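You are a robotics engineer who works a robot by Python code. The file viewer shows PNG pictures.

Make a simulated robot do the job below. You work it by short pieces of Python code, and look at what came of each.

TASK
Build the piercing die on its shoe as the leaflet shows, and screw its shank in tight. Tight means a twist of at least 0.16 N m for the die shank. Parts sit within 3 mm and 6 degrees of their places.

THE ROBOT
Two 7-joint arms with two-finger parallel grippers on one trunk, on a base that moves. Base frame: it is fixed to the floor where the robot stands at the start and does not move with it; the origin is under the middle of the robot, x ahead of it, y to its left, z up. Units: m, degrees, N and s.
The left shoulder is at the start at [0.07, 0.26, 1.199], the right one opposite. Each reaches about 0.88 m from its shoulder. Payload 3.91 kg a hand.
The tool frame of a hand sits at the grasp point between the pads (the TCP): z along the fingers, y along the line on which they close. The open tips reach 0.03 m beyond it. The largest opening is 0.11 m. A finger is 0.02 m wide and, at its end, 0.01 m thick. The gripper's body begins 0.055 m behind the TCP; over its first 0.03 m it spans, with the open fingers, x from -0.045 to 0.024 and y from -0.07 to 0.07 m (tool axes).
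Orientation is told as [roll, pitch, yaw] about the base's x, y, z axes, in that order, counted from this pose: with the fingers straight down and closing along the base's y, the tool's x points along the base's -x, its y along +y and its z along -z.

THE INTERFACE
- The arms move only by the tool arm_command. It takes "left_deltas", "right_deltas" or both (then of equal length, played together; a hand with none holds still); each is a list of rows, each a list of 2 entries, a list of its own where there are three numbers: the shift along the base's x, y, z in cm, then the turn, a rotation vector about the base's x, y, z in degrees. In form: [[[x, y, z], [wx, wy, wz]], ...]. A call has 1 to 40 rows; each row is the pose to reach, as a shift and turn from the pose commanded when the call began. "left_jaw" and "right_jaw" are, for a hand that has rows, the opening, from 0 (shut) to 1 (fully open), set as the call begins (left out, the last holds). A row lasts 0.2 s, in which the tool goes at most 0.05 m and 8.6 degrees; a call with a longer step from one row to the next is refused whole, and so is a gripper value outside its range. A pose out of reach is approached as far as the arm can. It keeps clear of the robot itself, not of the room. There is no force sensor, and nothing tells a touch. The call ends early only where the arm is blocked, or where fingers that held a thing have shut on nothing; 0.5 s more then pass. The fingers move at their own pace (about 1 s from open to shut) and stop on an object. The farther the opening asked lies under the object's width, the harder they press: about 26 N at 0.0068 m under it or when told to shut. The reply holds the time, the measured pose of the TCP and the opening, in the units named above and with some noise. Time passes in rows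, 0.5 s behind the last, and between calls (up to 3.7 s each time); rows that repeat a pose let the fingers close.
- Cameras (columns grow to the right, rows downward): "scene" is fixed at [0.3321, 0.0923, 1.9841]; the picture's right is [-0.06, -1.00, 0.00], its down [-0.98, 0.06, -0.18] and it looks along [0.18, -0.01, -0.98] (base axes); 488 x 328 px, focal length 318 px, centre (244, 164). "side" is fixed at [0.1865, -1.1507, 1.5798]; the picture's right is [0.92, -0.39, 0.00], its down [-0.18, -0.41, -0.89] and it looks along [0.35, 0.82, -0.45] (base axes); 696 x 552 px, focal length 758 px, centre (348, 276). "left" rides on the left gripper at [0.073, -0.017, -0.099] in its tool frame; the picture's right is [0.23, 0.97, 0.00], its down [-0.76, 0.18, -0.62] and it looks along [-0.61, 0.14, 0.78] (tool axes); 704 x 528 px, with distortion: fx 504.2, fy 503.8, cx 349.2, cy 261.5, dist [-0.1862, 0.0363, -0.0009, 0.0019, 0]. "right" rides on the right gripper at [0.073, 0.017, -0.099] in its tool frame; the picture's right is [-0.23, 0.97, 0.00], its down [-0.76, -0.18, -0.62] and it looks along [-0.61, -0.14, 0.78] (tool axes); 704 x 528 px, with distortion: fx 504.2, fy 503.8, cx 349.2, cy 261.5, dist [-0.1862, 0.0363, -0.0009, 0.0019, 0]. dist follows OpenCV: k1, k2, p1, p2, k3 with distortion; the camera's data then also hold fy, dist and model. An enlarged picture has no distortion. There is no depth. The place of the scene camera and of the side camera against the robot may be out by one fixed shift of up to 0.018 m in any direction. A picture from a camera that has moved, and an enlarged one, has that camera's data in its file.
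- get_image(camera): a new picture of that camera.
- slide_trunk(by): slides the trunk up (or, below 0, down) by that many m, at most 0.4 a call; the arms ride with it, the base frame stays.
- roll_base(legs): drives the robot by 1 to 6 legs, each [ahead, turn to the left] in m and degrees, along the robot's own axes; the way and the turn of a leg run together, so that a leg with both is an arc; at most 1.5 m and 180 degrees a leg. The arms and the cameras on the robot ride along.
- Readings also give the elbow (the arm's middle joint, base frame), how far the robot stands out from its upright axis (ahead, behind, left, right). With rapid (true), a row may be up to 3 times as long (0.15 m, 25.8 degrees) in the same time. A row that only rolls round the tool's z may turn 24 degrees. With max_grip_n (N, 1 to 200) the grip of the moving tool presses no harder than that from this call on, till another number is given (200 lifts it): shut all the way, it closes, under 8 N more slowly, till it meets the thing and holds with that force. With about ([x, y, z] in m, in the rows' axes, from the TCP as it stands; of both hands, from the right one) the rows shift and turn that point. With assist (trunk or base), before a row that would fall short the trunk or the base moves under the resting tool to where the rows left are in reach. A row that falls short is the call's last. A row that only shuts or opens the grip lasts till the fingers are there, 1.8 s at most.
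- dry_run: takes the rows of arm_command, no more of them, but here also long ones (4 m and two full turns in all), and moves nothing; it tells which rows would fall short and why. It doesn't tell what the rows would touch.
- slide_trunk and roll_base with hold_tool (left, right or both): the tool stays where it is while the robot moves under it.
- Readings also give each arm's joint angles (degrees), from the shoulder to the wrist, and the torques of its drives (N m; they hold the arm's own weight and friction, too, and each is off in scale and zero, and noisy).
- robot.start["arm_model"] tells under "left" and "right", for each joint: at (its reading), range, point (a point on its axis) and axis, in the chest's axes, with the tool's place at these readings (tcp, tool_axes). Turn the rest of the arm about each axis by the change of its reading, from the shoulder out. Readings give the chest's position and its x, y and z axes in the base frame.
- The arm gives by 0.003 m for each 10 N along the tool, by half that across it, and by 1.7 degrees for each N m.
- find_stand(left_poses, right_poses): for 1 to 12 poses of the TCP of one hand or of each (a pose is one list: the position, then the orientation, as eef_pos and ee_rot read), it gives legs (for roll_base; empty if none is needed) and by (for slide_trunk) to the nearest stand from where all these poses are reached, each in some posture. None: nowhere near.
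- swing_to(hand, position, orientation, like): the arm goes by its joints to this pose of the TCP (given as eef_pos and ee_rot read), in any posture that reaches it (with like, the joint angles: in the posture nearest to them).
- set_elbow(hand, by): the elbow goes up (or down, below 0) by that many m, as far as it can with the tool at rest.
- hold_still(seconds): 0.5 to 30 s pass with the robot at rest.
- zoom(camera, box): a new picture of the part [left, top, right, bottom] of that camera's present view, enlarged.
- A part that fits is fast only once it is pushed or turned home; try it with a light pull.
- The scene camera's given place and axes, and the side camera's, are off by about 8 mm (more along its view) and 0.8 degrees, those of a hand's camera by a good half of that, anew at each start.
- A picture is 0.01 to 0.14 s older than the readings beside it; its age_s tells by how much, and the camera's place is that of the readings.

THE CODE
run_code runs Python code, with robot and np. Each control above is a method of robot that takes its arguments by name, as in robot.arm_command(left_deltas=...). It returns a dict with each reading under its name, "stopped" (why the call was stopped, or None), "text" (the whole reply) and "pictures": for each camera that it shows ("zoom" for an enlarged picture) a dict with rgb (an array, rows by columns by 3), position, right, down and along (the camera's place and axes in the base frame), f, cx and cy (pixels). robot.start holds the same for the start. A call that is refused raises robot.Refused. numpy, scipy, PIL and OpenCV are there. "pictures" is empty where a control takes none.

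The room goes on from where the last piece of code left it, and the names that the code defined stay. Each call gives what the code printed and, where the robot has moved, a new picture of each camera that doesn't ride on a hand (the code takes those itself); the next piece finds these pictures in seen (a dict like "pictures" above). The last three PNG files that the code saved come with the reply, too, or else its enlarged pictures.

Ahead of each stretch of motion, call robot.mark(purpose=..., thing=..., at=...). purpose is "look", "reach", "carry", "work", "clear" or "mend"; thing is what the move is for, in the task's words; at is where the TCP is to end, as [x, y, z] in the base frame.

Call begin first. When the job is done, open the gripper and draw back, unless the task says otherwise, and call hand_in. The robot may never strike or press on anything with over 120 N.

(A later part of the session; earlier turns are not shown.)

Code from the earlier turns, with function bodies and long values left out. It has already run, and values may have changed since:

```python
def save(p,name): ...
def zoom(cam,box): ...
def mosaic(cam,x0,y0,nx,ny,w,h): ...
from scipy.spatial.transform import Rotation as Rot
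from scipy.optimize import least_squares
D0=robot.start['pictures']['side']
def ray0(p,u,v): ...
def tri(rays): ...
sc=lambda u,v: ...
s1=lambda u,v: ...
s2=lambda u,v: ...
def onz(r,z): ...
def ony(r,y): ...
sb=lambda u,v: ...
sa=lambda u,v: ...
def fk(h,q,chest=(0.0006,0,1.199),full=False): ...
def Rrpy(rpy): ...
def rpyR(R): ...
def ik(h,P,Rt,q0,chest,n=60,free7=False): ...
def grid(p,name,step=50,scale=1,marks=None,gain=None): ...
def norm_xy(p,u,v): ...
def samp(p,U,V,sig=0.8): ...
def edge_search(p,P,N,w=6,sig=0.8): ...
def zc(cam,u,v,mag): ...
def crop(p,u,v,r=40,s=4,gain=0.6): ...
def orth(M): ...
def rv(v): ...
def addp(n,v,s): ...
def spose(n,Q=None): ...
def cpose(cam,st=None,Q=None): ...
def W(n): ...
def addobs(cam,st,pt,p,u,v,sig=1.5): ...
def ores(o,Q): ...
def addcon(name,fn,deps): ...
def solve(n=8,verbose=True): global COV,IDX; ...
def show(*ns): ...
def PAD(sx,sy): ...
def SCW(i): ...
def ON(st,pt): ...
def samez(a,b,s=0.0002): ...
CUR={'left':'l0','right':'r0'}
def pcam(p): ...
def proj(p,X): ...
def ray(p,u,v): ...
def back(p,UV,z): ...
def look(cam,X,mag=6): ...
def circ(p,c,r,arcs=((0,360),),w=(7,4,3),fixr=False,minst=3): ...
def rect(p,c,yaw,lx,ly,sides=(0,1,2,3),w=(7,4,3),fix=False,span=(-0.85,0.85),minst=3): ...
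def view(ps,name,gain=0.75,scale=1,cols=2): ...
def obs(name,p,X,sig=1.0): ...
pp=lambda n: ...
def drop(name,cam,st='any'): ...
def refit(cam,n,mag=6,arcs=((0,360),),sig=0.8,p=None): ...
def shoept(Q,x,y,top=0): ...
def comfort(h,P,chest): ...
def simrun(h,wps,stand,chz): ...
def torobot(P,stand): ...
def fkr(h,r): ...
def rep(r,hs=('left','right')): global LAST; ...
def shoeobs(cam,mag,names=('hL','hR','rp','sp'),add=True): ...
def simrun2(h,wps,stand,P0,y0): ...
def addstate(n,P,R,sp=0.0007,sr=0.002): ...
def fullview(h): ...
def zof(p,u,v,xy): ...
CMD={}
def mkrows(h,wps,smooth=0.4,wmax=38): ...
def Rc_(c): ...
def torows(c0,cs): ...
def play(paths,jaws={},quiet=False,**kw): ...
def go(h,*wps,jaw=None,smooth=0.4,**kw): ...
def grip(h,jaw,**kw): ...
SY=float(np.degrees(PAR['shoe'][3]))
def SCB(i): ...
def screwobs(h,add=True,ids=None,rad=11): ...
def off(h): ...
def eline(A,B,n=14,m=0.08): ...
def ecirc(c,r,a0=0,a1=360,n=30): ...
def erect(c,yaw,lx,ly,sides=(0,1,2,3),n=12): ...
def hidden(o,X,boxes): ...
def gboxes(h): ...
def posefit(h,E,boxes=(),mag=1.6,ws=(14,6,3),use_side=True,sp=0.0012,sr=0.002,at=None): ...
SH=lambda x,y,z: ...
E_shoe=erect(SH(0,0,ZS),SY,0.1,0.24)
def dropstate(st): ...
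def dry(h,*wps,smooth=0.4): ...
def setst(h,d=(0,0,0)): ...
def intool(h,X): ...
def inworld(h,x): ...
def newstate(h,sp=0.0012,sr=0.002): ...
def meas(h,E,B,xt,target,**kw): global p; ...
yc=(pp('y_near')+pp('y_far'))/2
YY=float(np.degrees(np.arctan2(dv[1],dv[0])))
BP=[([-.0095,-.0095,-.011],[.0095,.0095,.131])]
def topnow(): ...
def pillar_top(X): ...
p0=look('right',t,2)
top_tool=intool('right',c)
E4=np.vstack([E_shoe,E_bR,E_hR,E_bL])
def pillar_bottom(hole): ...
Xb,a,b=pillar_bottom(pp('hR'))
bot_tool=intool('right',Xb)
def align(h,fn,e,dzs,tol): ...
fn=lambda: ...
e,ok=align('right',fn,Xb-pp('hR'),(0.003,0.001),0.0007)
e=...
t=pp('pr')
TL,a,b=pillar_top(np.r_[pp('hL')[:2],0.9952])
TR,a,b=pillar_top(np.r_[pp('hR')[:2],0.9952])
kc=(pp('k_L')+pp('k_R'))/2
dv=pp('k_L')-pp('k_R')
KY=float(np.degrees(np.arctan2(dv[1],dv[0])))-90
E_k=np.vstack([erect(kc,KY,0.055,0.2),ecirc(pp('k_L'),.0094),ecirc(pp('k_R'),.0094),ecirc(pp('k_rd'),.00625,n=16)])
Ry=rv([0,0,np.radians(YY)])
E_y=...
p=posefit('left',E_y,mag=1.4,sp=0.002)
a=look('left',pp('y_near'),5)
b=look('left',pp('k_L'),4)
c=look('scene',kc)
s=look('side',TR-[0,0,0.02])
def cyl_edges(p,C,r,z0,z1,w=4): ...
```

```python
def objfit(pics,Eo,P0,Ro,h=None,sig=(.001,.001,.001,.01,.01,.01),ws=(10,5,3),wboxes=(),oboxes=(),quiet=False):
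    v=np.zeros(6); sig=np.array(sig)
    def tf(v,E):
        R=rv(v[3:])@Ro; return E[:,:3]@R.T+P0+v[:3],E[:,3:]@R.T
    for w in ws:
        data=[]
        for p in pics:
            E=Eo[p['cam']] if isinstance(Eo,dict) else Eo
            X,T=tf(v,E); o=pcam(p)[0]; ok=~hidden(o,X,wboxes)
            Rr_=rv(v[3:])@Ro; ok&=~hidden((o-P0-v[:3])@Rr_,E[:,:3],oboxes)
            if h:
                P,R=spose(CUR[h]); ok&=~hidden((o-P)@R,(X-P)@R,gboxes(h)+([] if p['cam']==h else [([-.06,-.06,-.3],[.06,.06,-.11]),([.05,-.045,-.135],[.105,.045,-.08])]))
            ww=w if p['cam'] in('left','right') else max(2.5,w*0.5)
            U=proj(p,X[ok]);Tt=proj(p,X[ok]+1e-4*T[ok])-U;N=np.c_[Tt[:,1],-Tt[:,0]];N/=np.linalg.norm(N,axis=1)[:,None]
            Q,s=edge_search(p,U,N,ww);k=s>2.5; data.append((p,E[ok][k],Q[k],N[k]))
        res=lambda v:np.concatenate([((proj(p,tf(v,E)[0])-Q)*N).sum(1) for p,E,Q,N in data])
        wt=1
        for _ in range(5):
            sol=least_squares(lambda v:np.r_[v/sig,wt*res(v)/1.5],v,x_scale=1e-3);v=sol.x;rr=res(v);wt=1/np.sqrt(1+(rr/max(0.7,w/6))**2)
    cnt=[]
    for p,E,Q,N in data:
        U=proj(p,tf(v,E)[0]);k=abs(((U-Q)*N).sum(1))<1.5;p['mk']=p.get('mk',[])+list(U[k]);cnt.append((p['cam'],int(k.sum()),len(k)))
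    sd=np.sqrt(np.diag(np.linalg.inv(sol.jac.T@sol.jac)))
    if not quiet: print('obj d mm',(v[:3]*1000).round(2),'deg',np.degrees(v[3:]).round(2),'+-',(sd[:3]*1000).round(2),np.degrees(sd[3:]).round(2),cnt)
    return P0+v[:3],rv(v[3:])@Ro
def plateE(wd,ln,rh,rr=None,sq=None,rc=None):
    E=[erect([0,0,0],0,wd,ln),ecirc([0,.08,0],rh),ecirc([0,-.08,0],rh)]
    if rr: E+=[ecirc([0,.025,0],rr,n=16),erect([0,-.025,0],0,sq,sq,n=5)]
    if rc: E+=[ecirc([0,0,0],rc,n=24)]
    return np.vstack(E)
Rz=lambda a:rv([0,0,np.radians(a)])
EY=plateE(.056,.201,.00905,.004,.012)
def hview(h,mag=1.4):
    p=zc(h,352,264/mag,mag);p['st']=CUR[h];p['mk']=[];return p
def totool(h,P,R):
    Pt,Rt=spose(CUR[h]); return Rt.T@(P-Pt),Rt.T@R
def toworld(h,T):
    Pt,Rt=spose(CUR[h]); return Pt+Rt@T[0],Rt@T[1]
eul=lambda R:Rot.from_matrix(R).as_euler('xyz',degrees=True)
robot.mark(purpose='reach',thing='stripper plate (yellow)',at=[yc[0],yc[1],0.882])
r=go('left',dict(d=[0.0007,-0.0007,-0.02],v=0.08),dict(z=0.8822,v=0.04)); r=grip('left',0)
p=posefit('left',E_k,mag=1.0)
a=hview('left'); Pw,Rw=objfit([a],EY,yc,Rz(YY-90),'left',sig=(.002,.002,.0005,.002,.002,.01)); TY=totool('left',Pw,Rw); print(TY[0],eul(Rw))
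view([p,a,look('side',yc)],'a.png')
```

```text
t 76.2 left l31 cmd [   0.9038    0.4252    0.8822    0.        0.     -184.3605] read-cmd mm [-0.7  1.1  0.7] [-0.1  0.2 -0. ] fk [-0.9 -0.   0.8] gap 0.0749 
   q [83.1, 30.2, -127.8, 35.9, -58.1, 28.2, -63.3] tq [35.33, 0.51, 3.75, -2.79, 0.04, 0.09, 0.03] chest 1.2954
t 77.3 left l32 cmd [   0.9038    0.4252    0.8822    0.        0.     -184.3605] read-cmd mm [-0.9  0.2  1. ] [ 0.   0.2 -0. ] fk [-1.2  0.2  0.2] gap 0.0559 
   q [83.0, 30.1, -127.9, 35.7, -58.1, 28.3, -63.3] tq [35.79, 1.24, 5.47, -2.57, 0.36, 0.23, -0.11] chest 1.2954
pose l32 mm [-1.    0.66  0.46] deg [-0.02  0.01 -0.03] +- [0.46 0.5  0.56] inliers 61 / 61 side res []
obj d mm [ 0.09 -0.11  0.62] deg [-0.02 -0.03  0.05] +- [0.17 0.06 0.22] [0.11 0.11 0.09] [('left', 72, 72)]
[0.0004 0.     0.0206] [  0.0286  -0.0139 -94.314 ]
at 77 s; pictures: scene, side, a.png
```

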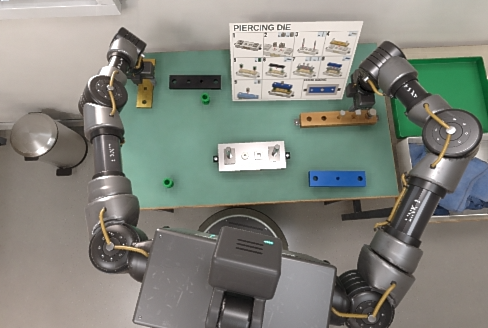

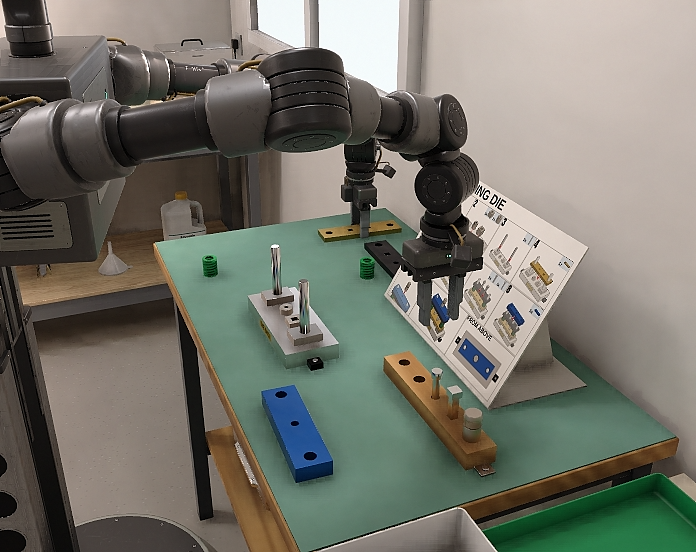

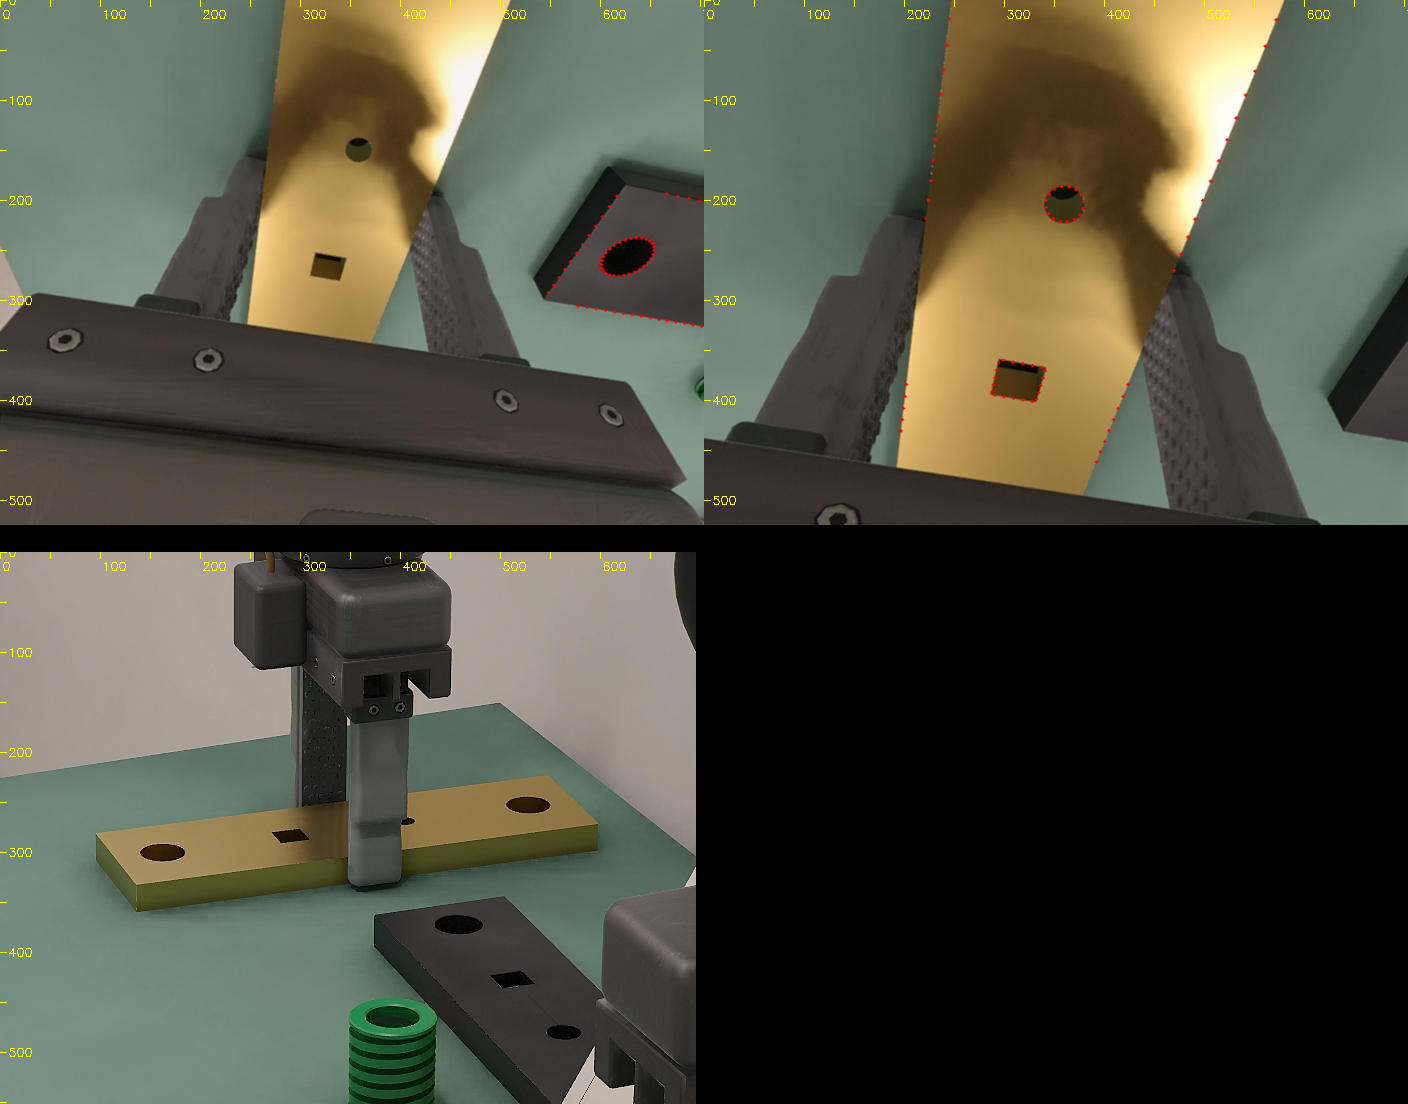

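```python
TC=(TL+TR)/2; PYAW=float(np.degrees(np.arctan2((TL-TR)[1],(TL-TR)[0])))-90; print(TC,PYAW)
robot.mark(purpose='carry',thing='stripper plate (yellow)',at=[TC[0],TC[1],0.927])
r=go('left',dict(d=[-0.01,-0.005,0.04],v=0.08))
a=hview('left'); Pw,Rw=objfit([a],EY,*toworld('left',TY),'left',sig=(.002,.002,.001,.02,.02,.01)); T2=totool('left',Pw,Rw); print(T2[0],eul(Rw))
if np.linalg.norm(T2[0]-TY[0])<0.0015 and abs(eul(Rw)[:2]).max()<2:
    yaw=CMD['left'][5]+PYAW-eul(Rw)[2]
    w=(dict(p=[0.80,0.33,1.03],yaw=-155),dict(p=[0.69,0.19,1.06],yaw=-118),dict(p=[TC[0]+0.008,TC[1]+0.012,1.058],yaw=yaw,v=0.15),dict(p=[TC[0],TC[1]-0.0004,1.05],v=0.05),dict(z=1.037,v=0.03))
    if dry('left',*w):
        r=go('left',*w); q=screwobs('left')
        BY=[([-.101,-.029,.02],[.101,.029,.034])]
        p=posefit('left',np.vstack([E_shoe]),BY,mag=1.2)
        pics=[hview('left'),look('side',TC),look('scene',TC)]
        Pw,Rw=objfit(pics,EY,*toworld('left',TY),'left',sig=(.002,.002,.002,.02,.02,.01)); print(Pw-TC,eul(Rw),totool('left',Pw,Rw)[0])
        view([p]+pics,'a.png')
```

```text
[0.5863 0.0373 0.9953] -0.6231084917110508
t 79.5 left l33 cmd [   0.8938    0.4202    0.9222    0.        0.     -184.3605] read-cmd mm [-1.  -0.5  0.4] [ 0.   0.1 -0. ] fk [-2.5  0.2  0.2] gap 0.0559 
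   q [89.5, 36.0, -123.3, 49.9, -62.8, 20.5, -60.2] tq [43.71, 0.32, 8.6, -2.96, -0.09, 0.15, 0.02] chest 1.2944
obj d mm [-0.09 -0.   -0.14] deg [-0.16 -0.05 -0.04] +- [0.2  0.08 0.28] [0.77 0.29 0.09] [('left', 72, 72)]
[0.0003 0.     0.0207] [  0.1023  -0.1566 -94.3299]
every row is in reach
t 84.5 left l34 cmd [  0.5863   0.0369   1.037    0.       0.     -90.6537] read-cmd mm [-0.6 -0.5  1.1] [-0.2  0.1 -0.2] fk [-1.6 -0.8  0.6] gap 0.0559 
   q [104.0, 4.2, -106.5, 112.6, -70.2, 7.0, 122.0] tq [35.9, 2.04, 14.38, -1.03, -0.01, 0.02, 0.03] chest 1.2947
screw 0 -2.2 -2.0 q 3.8; screw 1 -2.2 -1.4 q 3.4; screw 3 -1.4 -1.0 q 3.5; 
pose l34 mm [-1.06 -0.22  0.83] deg [-0.    0.06 -0.05] +- [0.23 0.83 0.38] inliers 19 / 19 side res [array([0.1, 0.5]), array([ 0.2, -0.1])]
obj d mm [ 0.01 -0.08 -0.61] deg [-0.16 -0.09 -0.16] +- [0.05 0.1  0.07] [0.05 0.2  0.05] [('left', 61, 68), ('side', 150, 150), ('scene', 18, 18)]
[-0.001  -0.0003  0.0213] [-0.123  -0.032  -0.7866] [0.0003 0.     0.0212]
at 85 s; pictures: scene, side, a.png
```

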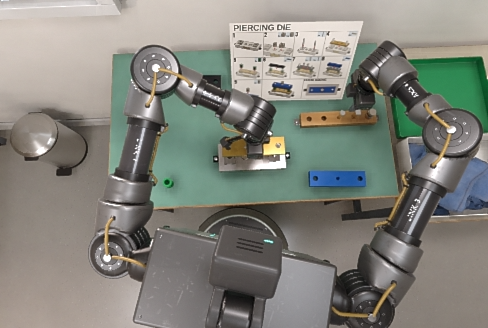

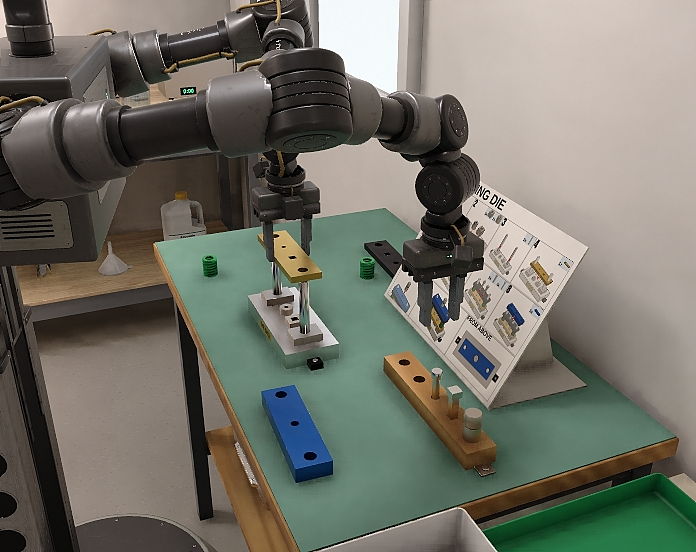

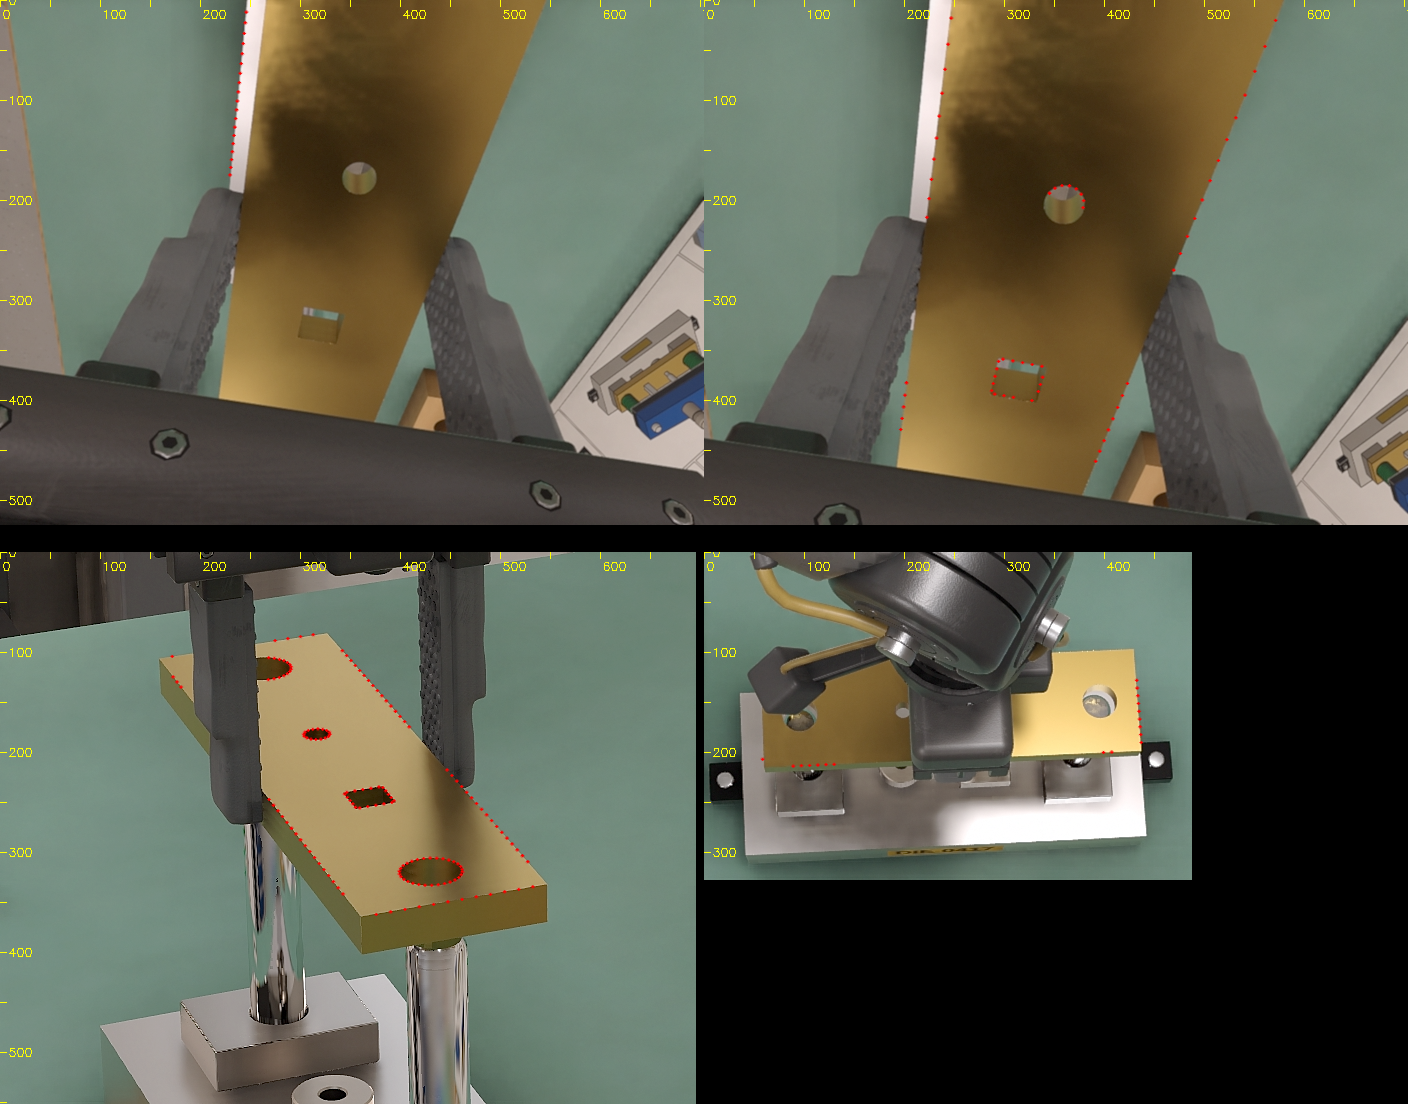

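```python
def platepose(h,T,E,scene_sel,quiet=False):
    global pics
    P0,R0_=toworld(h,T); pics=[look('side',P0),look('scene',P0)]
    P,R=spose(CUR[h]); X=E[:,:3]@R0_.T+P0; vis=~hidden((cpose('side')[0]-P)@R,(X-P)@R,gboxes(h))
    Pw,Rw=objfit(pics,{'side':E[vis],'scene':E[scene_sel(E)]},P0,R0_,None,sig=(.002,.002,.002,.01,.004,.01),ws=(14,8,5))
    e=Pw-TC; ey=eul(Rw)[2]; ey=(ey-PYAW+90)%180-90; print('plate err mm',(e*1000).round(2),'tilt',eul(Rw)[:2].round(2),'yaw err',round(ey,2)); return e,ey
selY=lambda E:(E[:,1]<-0.06)|((E[:,1]>0.035)&(E[:,0]<-0.003))
e,ey=platepose('left',TY,EY,selY)
r=go('left',dict(d=[-e[0],-e[1],-(e[2]-0.0125-0.0025)],dyaw=-ey,v=0.02),smooth=0.2)
e,ey=platepose('left',TY,EY,selY)
view(pics,'a.png',scale=1.4)
```

```text
obj d mm [ 0.05 -0.03 -0.65] deg [-0.16 -0.03 -0.18] +- [0.08 0.15 0.1 ] [0.05 0.15 0.06] [('side', 149, 149), ('scene', 80, 82)]
plate err mm [-0.99 -0.25 21.28] tilt [-0.13  0.03] yaw err -0.19
t 85.5 left l35 cmd [  0.5873   0.0371   1.0307   0.       0.     -90.4671] read-cmd mm [-0.9 -0.3  1.4] [0.2 0.1 0.2] fk [-1.8 -1.4 -0.6] gap 0.0559 
   q [103.2, 3.7, -107.1, 111.8, -70.3, 6.5, 122.1] tq [34.9, 1.7, 13.21, -1.13, -0.14, 0.2, 0.02] chest 1.2946
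obj d mm [-0.51 -0.36 -0.88] deg [ 0.33 -0.01  0.12] +- [0.08 0.15 0.1 ] [0.05 0.15 0.06] [('side', 149, 149), ('scene', 81, 82)]
plate err mm [-0.01 -0.44 14.1 ] tilt [ 0.36 -0.01] yaw err 0.35
at 85 s; pictures: scene, side, a.png
```

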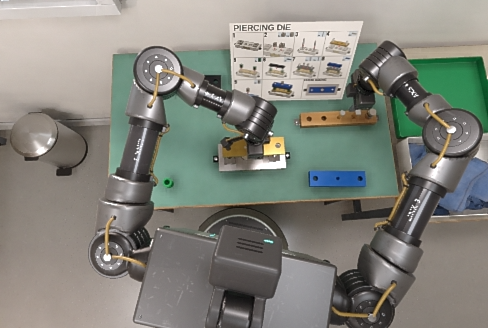

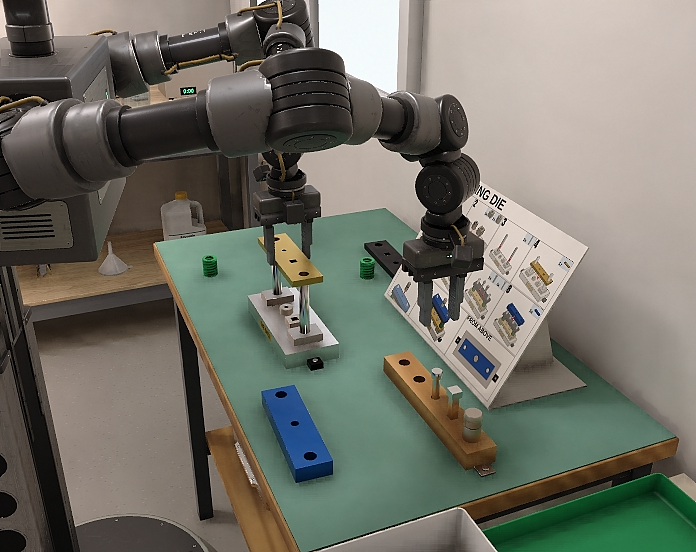

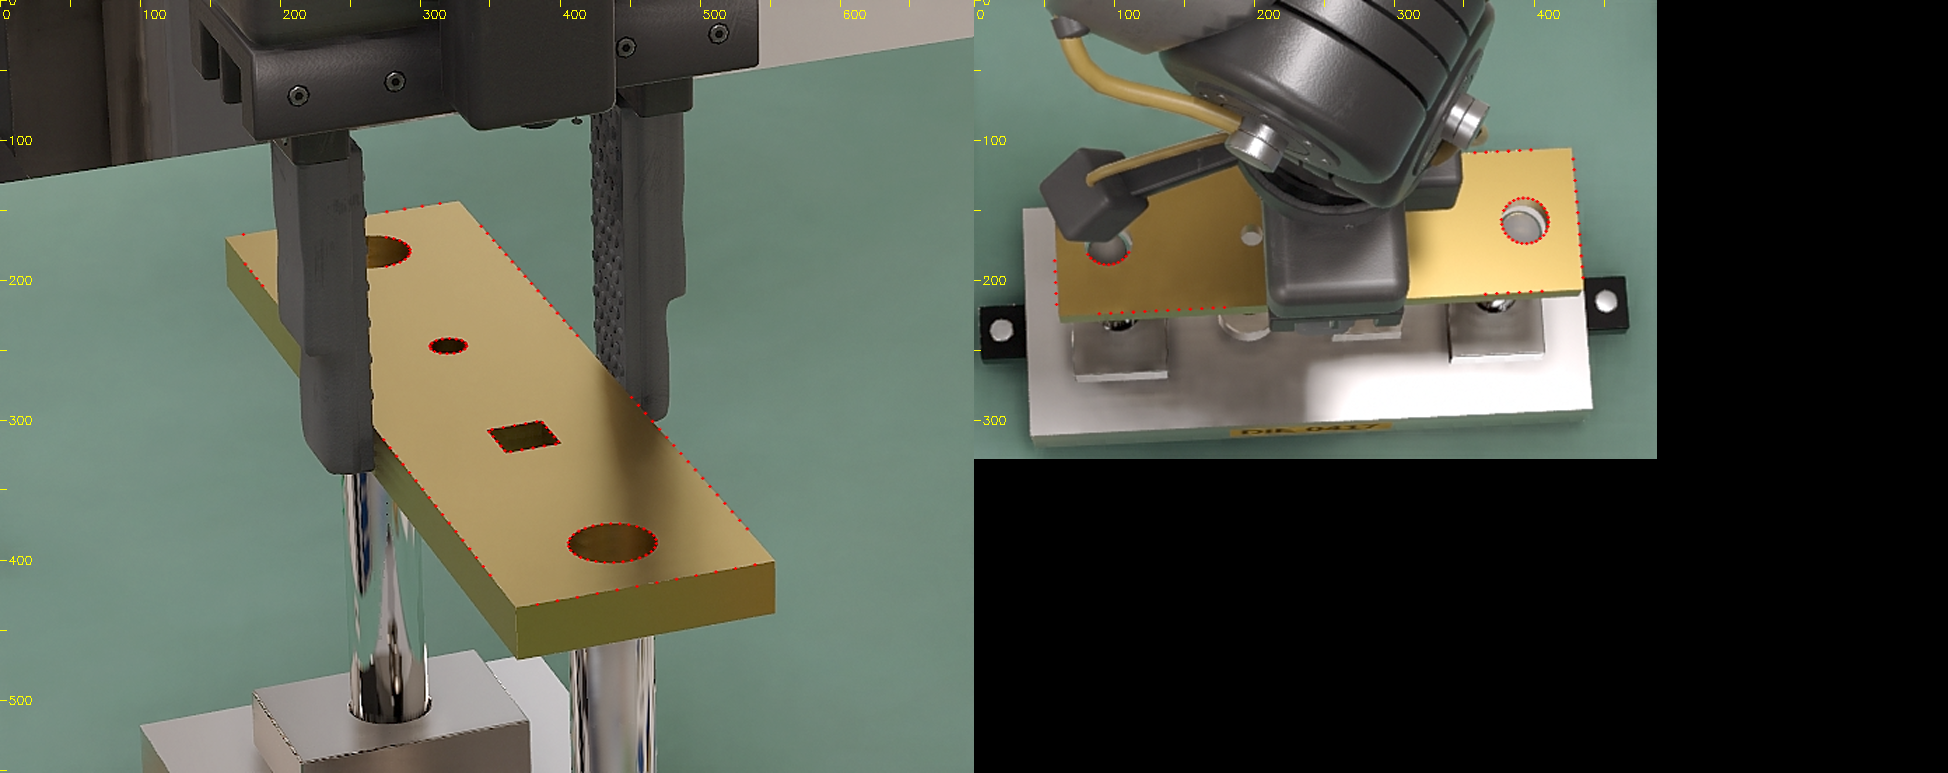

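```python
r=go('left',dict(d=[-e[0],-e[1],-0.0005],dyaw=-0.28,tilt=[-0.2,0],v=0.02),smooth=0.05)
e,ey=platepose('left',TY,EY,selY)
worst=lambda e,ey:np.hypot(abs(e[0])+abs(np.radians(ey))*0.08,e[1])
if worst(e,ey)<0.0007:
    r=go('left',dict(d=[0,0,-0.008],v=0.015),smooth=0.2)
    e,ey=platepose('left',TY,EY,selY)
view(pics,'a.png',scale=1.4)
```

```text
t 85.9 left l36 cmd [  0.5873   0.0376   1.0302  -0.2      0.     -90.7471] read-cmd mm [-0.  -2.3 -0.2] [0.  0.2 0. ] fk [-0.8 -2.6 -0.4] gap 0.0559 
   q [103.1, 4.0, -107.1, 111.8, -70.0, 6.2, 121.4] tq [34.84, 1.83, 12.77, -1.27, 0.07, 0.06, -0.02] chest 1.2946
obj d mm [-0.26  1.16 -0.73] deg [0.31 0.   0.13] +- [0.08 0.15 0.1 ] [0.05 0.15 0.06] [('side', 149, 149), ('scene', 81, 81)]
plate err mm [ 0.63 -0.63 13.46] tilt [0.14 0.01] yaw err 0.08
at 86 s; pictures: scene, side, a.png
```

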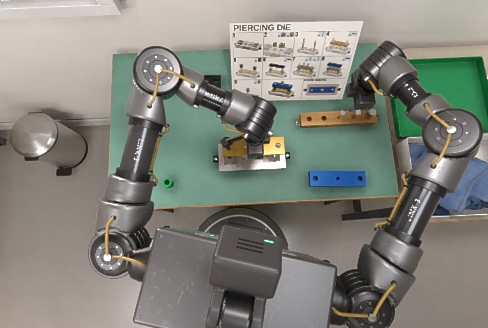

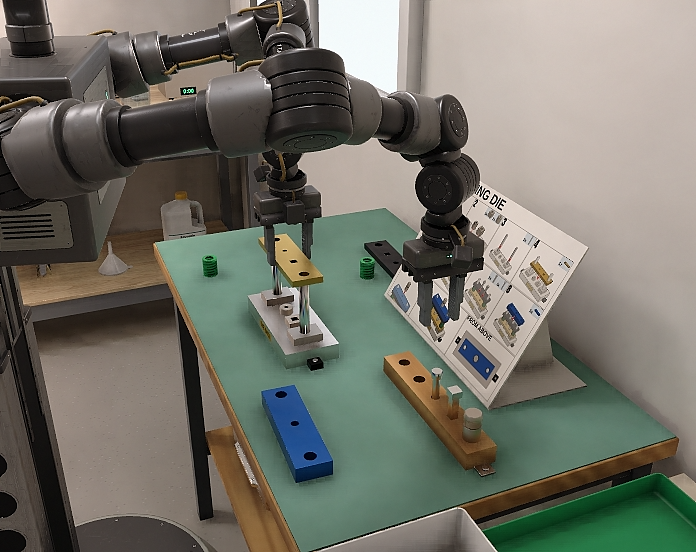

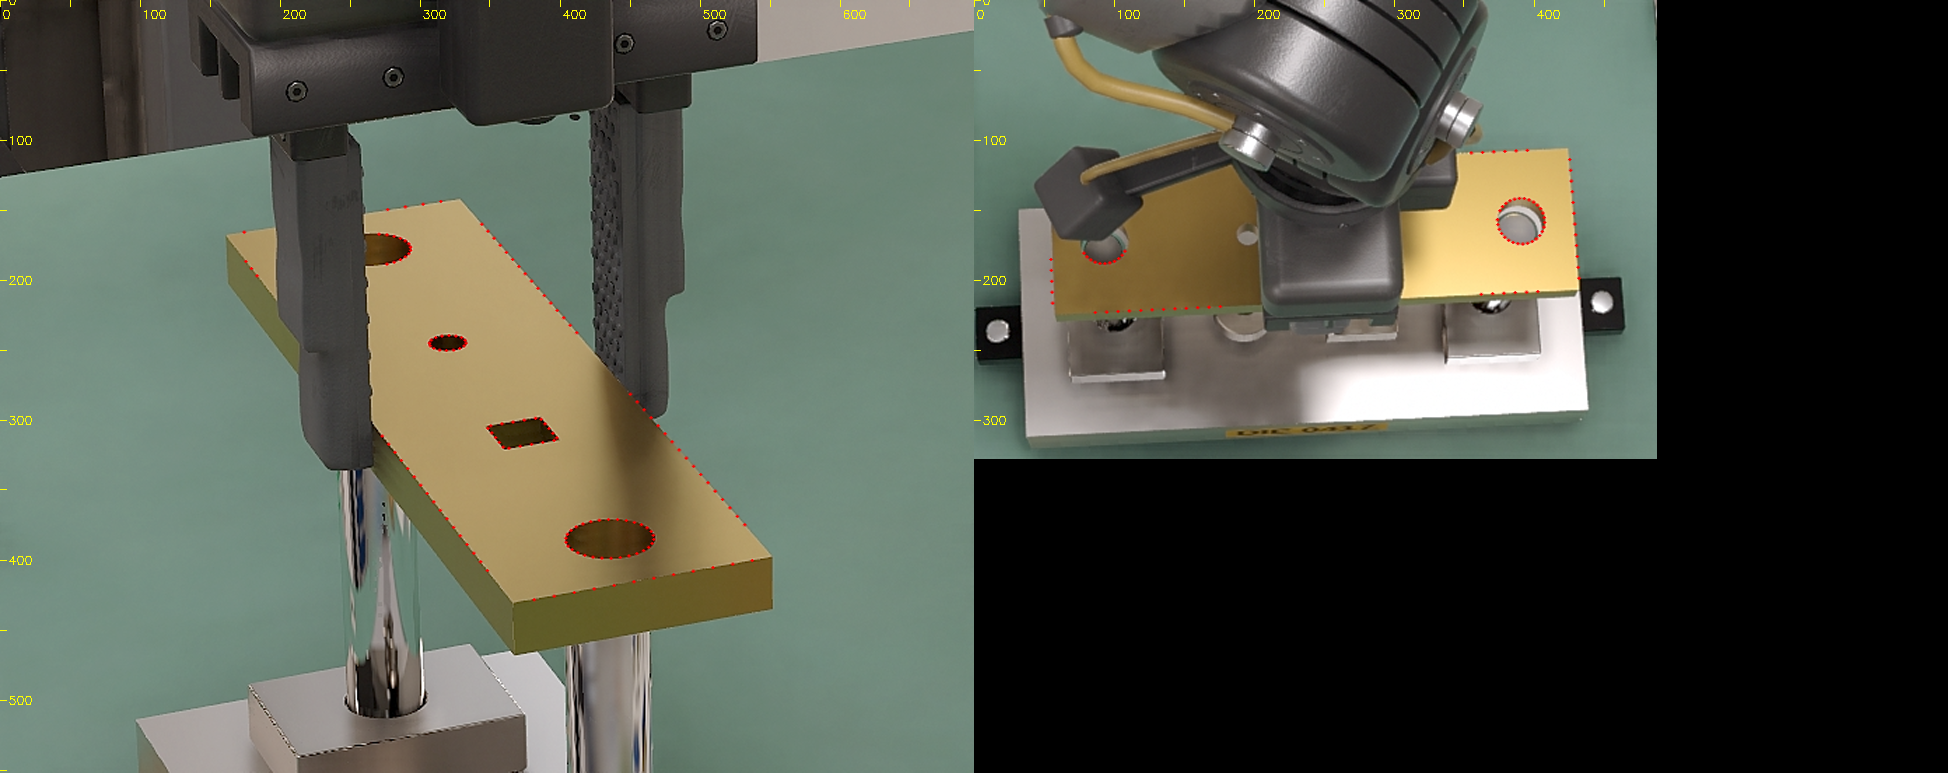

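```python
r=go('left',dict(d=[-e[0]*.9,-e[1]*.9,-0.0005],t=0.3),dict(d=[0,0,-0.007],v=0.015),smooth=0.1)
e,ey=platepose('left',TY,EY,selY)
view(pics,'a.png',scale=1.4)
```

```text
t 87.1 left l37 cmd [  0.5867   0.0381   1.0227  -0.2      0.     -90.7471] read-cmd mm [-0.2 -0.8  0.8] [-0.1  0.2 -0.1] fk [-0.9 -0.8  0.5] gap 0.0559 
   q [102.3, 4.2, -107.5, 112.0, -69.8, 5.3, 121.3] tq [35.28, 1.78, 12.49, -1.22, -0.05, 0.18, 0.0] chest 1.2946
obj d mm [-0.08  0.08  0.43] deg [ 0.02  0.05 -0.09] +- [0.08 0.15 0.1 ] [0.05 0.15 0.06] [('side', 149, 149), ('scene', 82, 82)]
plate err mm [0.18 0.94 7.49] tilt [-0.14  0.05] yaw err -0.14
at 87 s; pictures: scene, side, a.png
```

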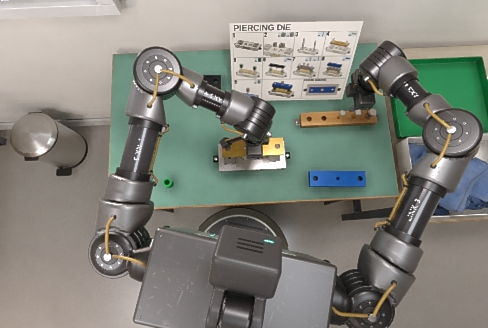

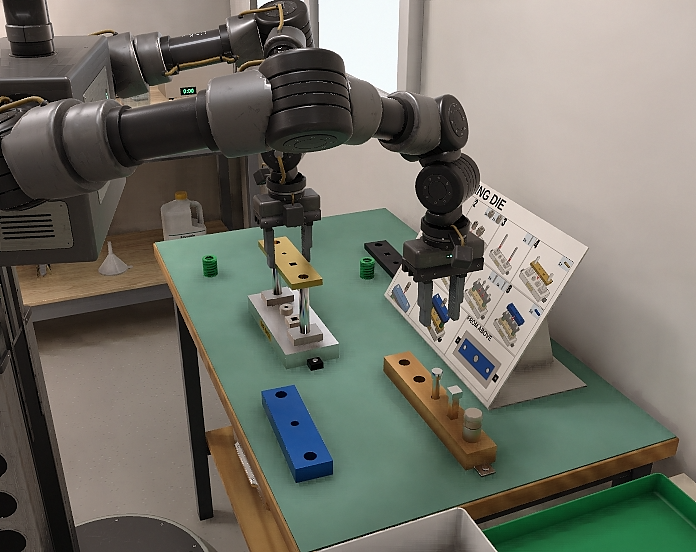

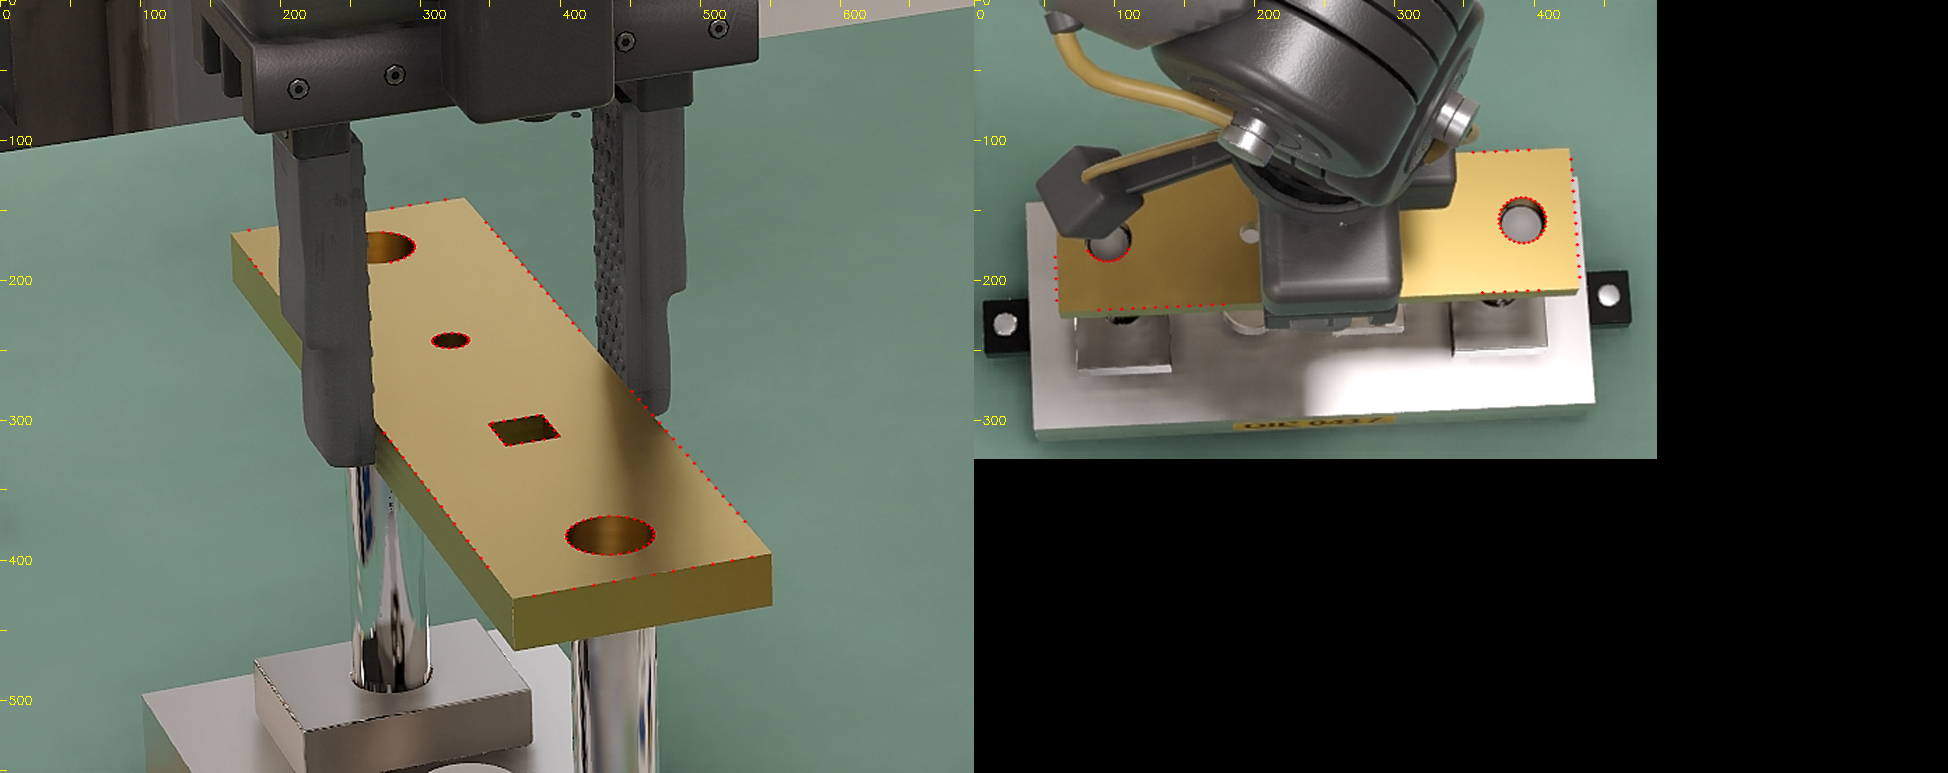

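```python
P,R=spose('r0'); low=[ony(ray(D0,*s1(175,595)),y)-P for y in (-0.43,-0.447,-0.465)]; print(low)
if min(l[2] for l in low)>0.074:
    r=go('left',dict(d=[-0.0001,-0.0007,-0.01],tilt=[-0.1,0],dyaw=0.08,v=0.03),dict(z=0.935,v=0.06),dict(z=0.924,v=0.02),smooth=0.3)
    e,ey=platepose('left',TY,EY,selY); print('plate top',TC[2]+e[2])
    view(pics,'a.png',scale=1.4)
```

```text
[array([-0.0807,  0.0342,  0.0842]), array([-0.0839,  0.0172,  0.0932]), array([-0.0874, -0.0008,  0.1027])]
t 90.0 left l38 cmd [  0.5866   0.0374   0.924   -0.1      0.     -90.6671] read-cmd mm [ 0.5 -0.6  2.9] [-0.1  0.1 -0.1] fk [-0.7 -1.3  3. ] gap 0.0559 
   q [92.0, 1.9, -115.0, 105.2, -65.1, -4.5, 116.3] tq [30.99, 0.6, 11.5, -0.52, 0.46, 0.23, -0.28] chest 1.293
obj d mm [-0.42  0.11 -0.16] deg [ 0.04 -0.06 -0.13] +- [0.09 0.18 0.14] [0.08 0.17 0.07] [('side', 126, 134), ('scene', 73, 74)]
plate err mm [ -0.09   0.24 -89.13] tilt [-0.02 -0.06] yaw err -0.1
plate top 0.906201009845483
at 90 s; pictures: scene, side, a.png
```

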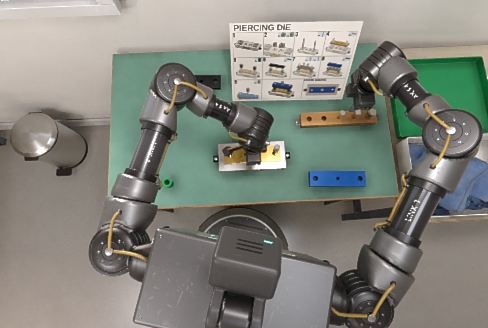

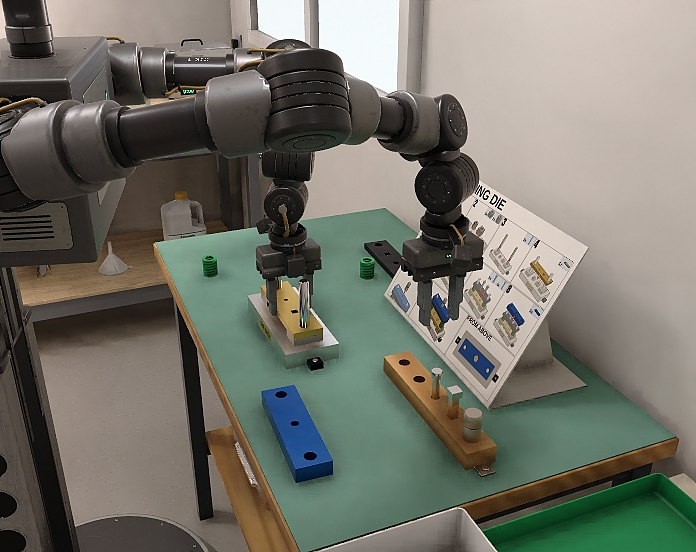

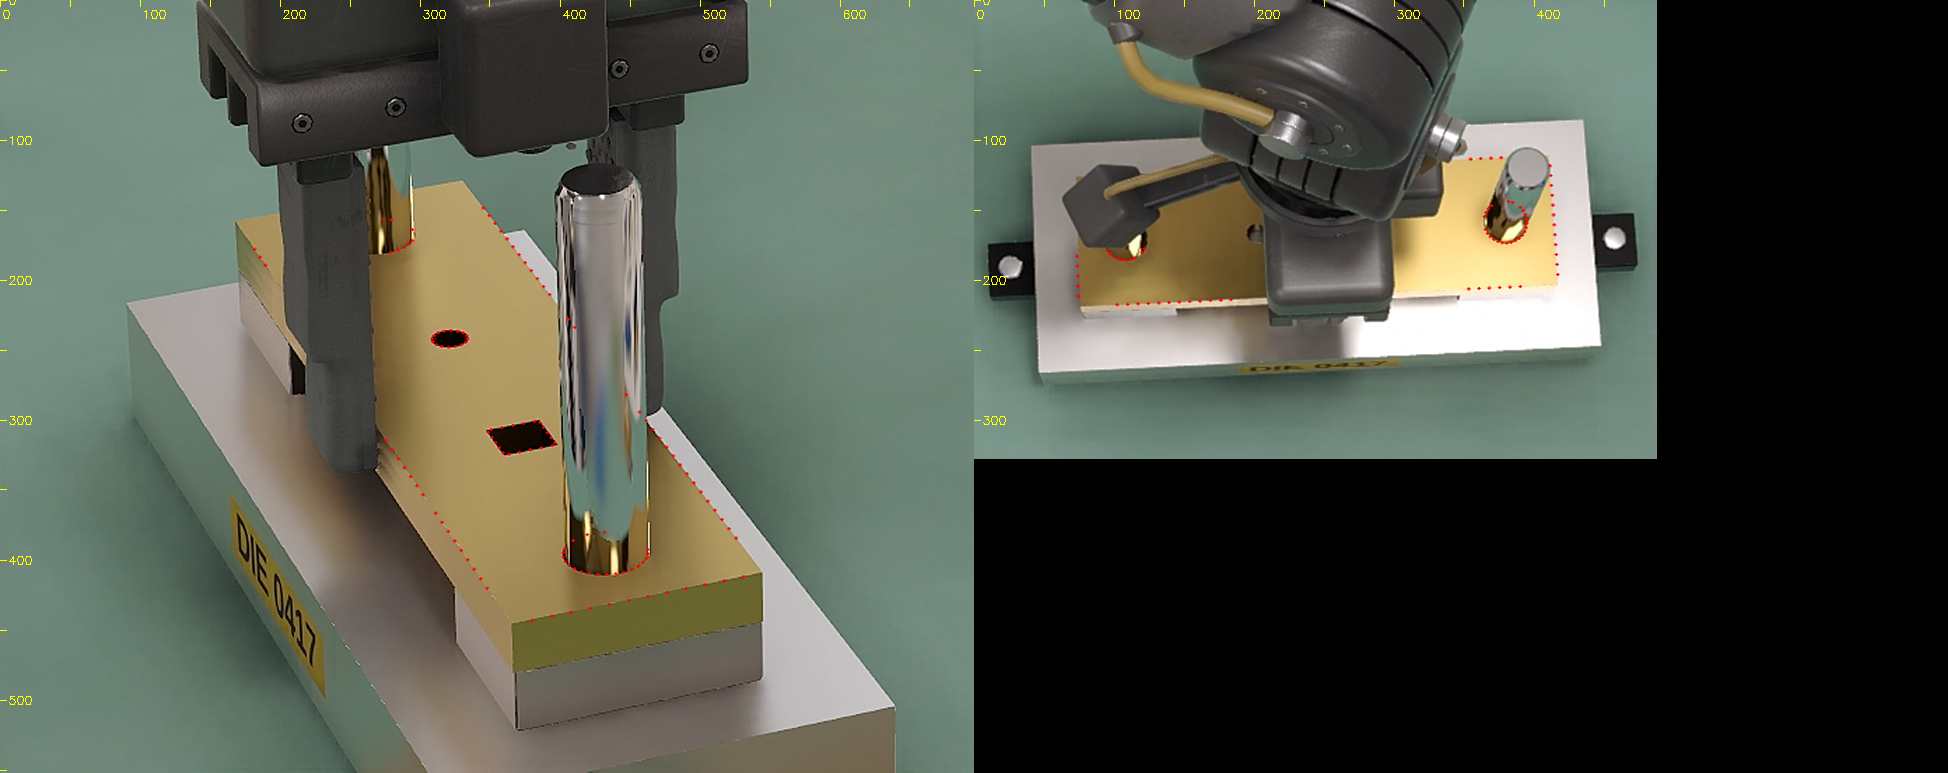

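```python
robot.mark(purpose='clear',thing='stripper plate (yellow)',at=[0.60,0.04,1.04])
r=go('left',dict(d=[0,0,0.003]),jaw=0.07,smooth=0)
t=pp('sp1'); w=(dict(z=1.0,v=0.15),dict(p=[0.63,0.045,1.045]),dict(p=[0.72,0.12,1.02]),dict(p=[t[0],t[1],0.955]),dict(z=0.93,v=0.06))
if dry('left',*w):
    robot.mark(purpose='reach',thing='first spring',at=[t[0],t[1],0.896])
    r=go('left',*w); screwobs('left')
    p=posefit('left',np.vstack([E_k,ecirc(t,0.0159),ecirc(t,0.0096)]),mag=1.1)
    TL,a,b=pillar_top(TL); TR,a,b=pillar_top(TR)
    pics=[look('side',SH(0,0,0.9062)),look('scene',SH(0,0,0.9062))]; PYw,RYw=objfit(pics,EY[abs(abs(EY[:,1])-0.08)+abs(EY[:,0])>0.015],SH(0,0,0.9062),Rz(SY)); print(PYw,eul(RYw))
    view([p]+pics,'a.png')
```

```text
t 91.5 left l39 cmd [  0.5866   0.0374   0.927   -0.1      0.     -90.6671] read-cmd mm [-1.4 -0.5 -1.2] [-0.1  0.1 -0. ] fk [-1.1 -1.  -0.8] gap 0.0701 
   q [91.9, 1.9, -115.0, 105.2, -65.2, -4.5, 116.4] tq [30.18, 0.6, 9.42, -0.59, 0.07, 0.09, -0.1] chest 1.2928
every row is in reach
t 94.9 left l40 cmd [  0.8188   0.1982   0.93    -0.1      0.     -90.6671] read-cmd mm [-3.9  1.5  0.8] [-0.1  0.1 -0.1] fk [-2.2  1.7 -0.5] gap 0.0701 
   q [94.4, 21.7, -124.2, 75.2, -59.0, 12.0, 70.1] tq [36.11, -0.43, 8.13, -1.82, -0.02, 0.18, -0.07] chest 1.295
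screw 0 0.6 -1.8 q 3.8; screw 1 0.6 -1.6 q 3.7; screw 3 0.8 -1.2 q 3.6; 
pose l40 mm [-2.86  0.82  0.32] deg [-0.03  0.09 -0.05] +- [0.13 0.15 0.2 ] inliers 118 / 121 side res [array([-0.1,  0.6]), array([-0.1,  0.5])]
pillar top [0.5871 0.1175 0.9952] [0.0001 0.0001] (np.float64(0.008585001841283316), 0.695906432748538) (np.float64(0.007517368393212105), 0.958904109589041)
pillar top [ 0.5857 -0.0427  0.9953] [0.0003 0.0003] (np.float64(0.008027710874398304), 0.8763693270735524) (np.float64(0.0074960731368431885), 0.9174491392801252)
obj d mm [-0.12 -0.13  0.11] deg [-0.13 -0.09 -0.08] +- [0.08 0.16 0.12] [0.07 0.19 0.07] [('side', 132, 136), ('scene', 138, 138)]
[0.5861 0.0372 0.9063] [-0.1268 -0.091  -0.7349]
at 95 s; pictures: scene, side, a.png
```

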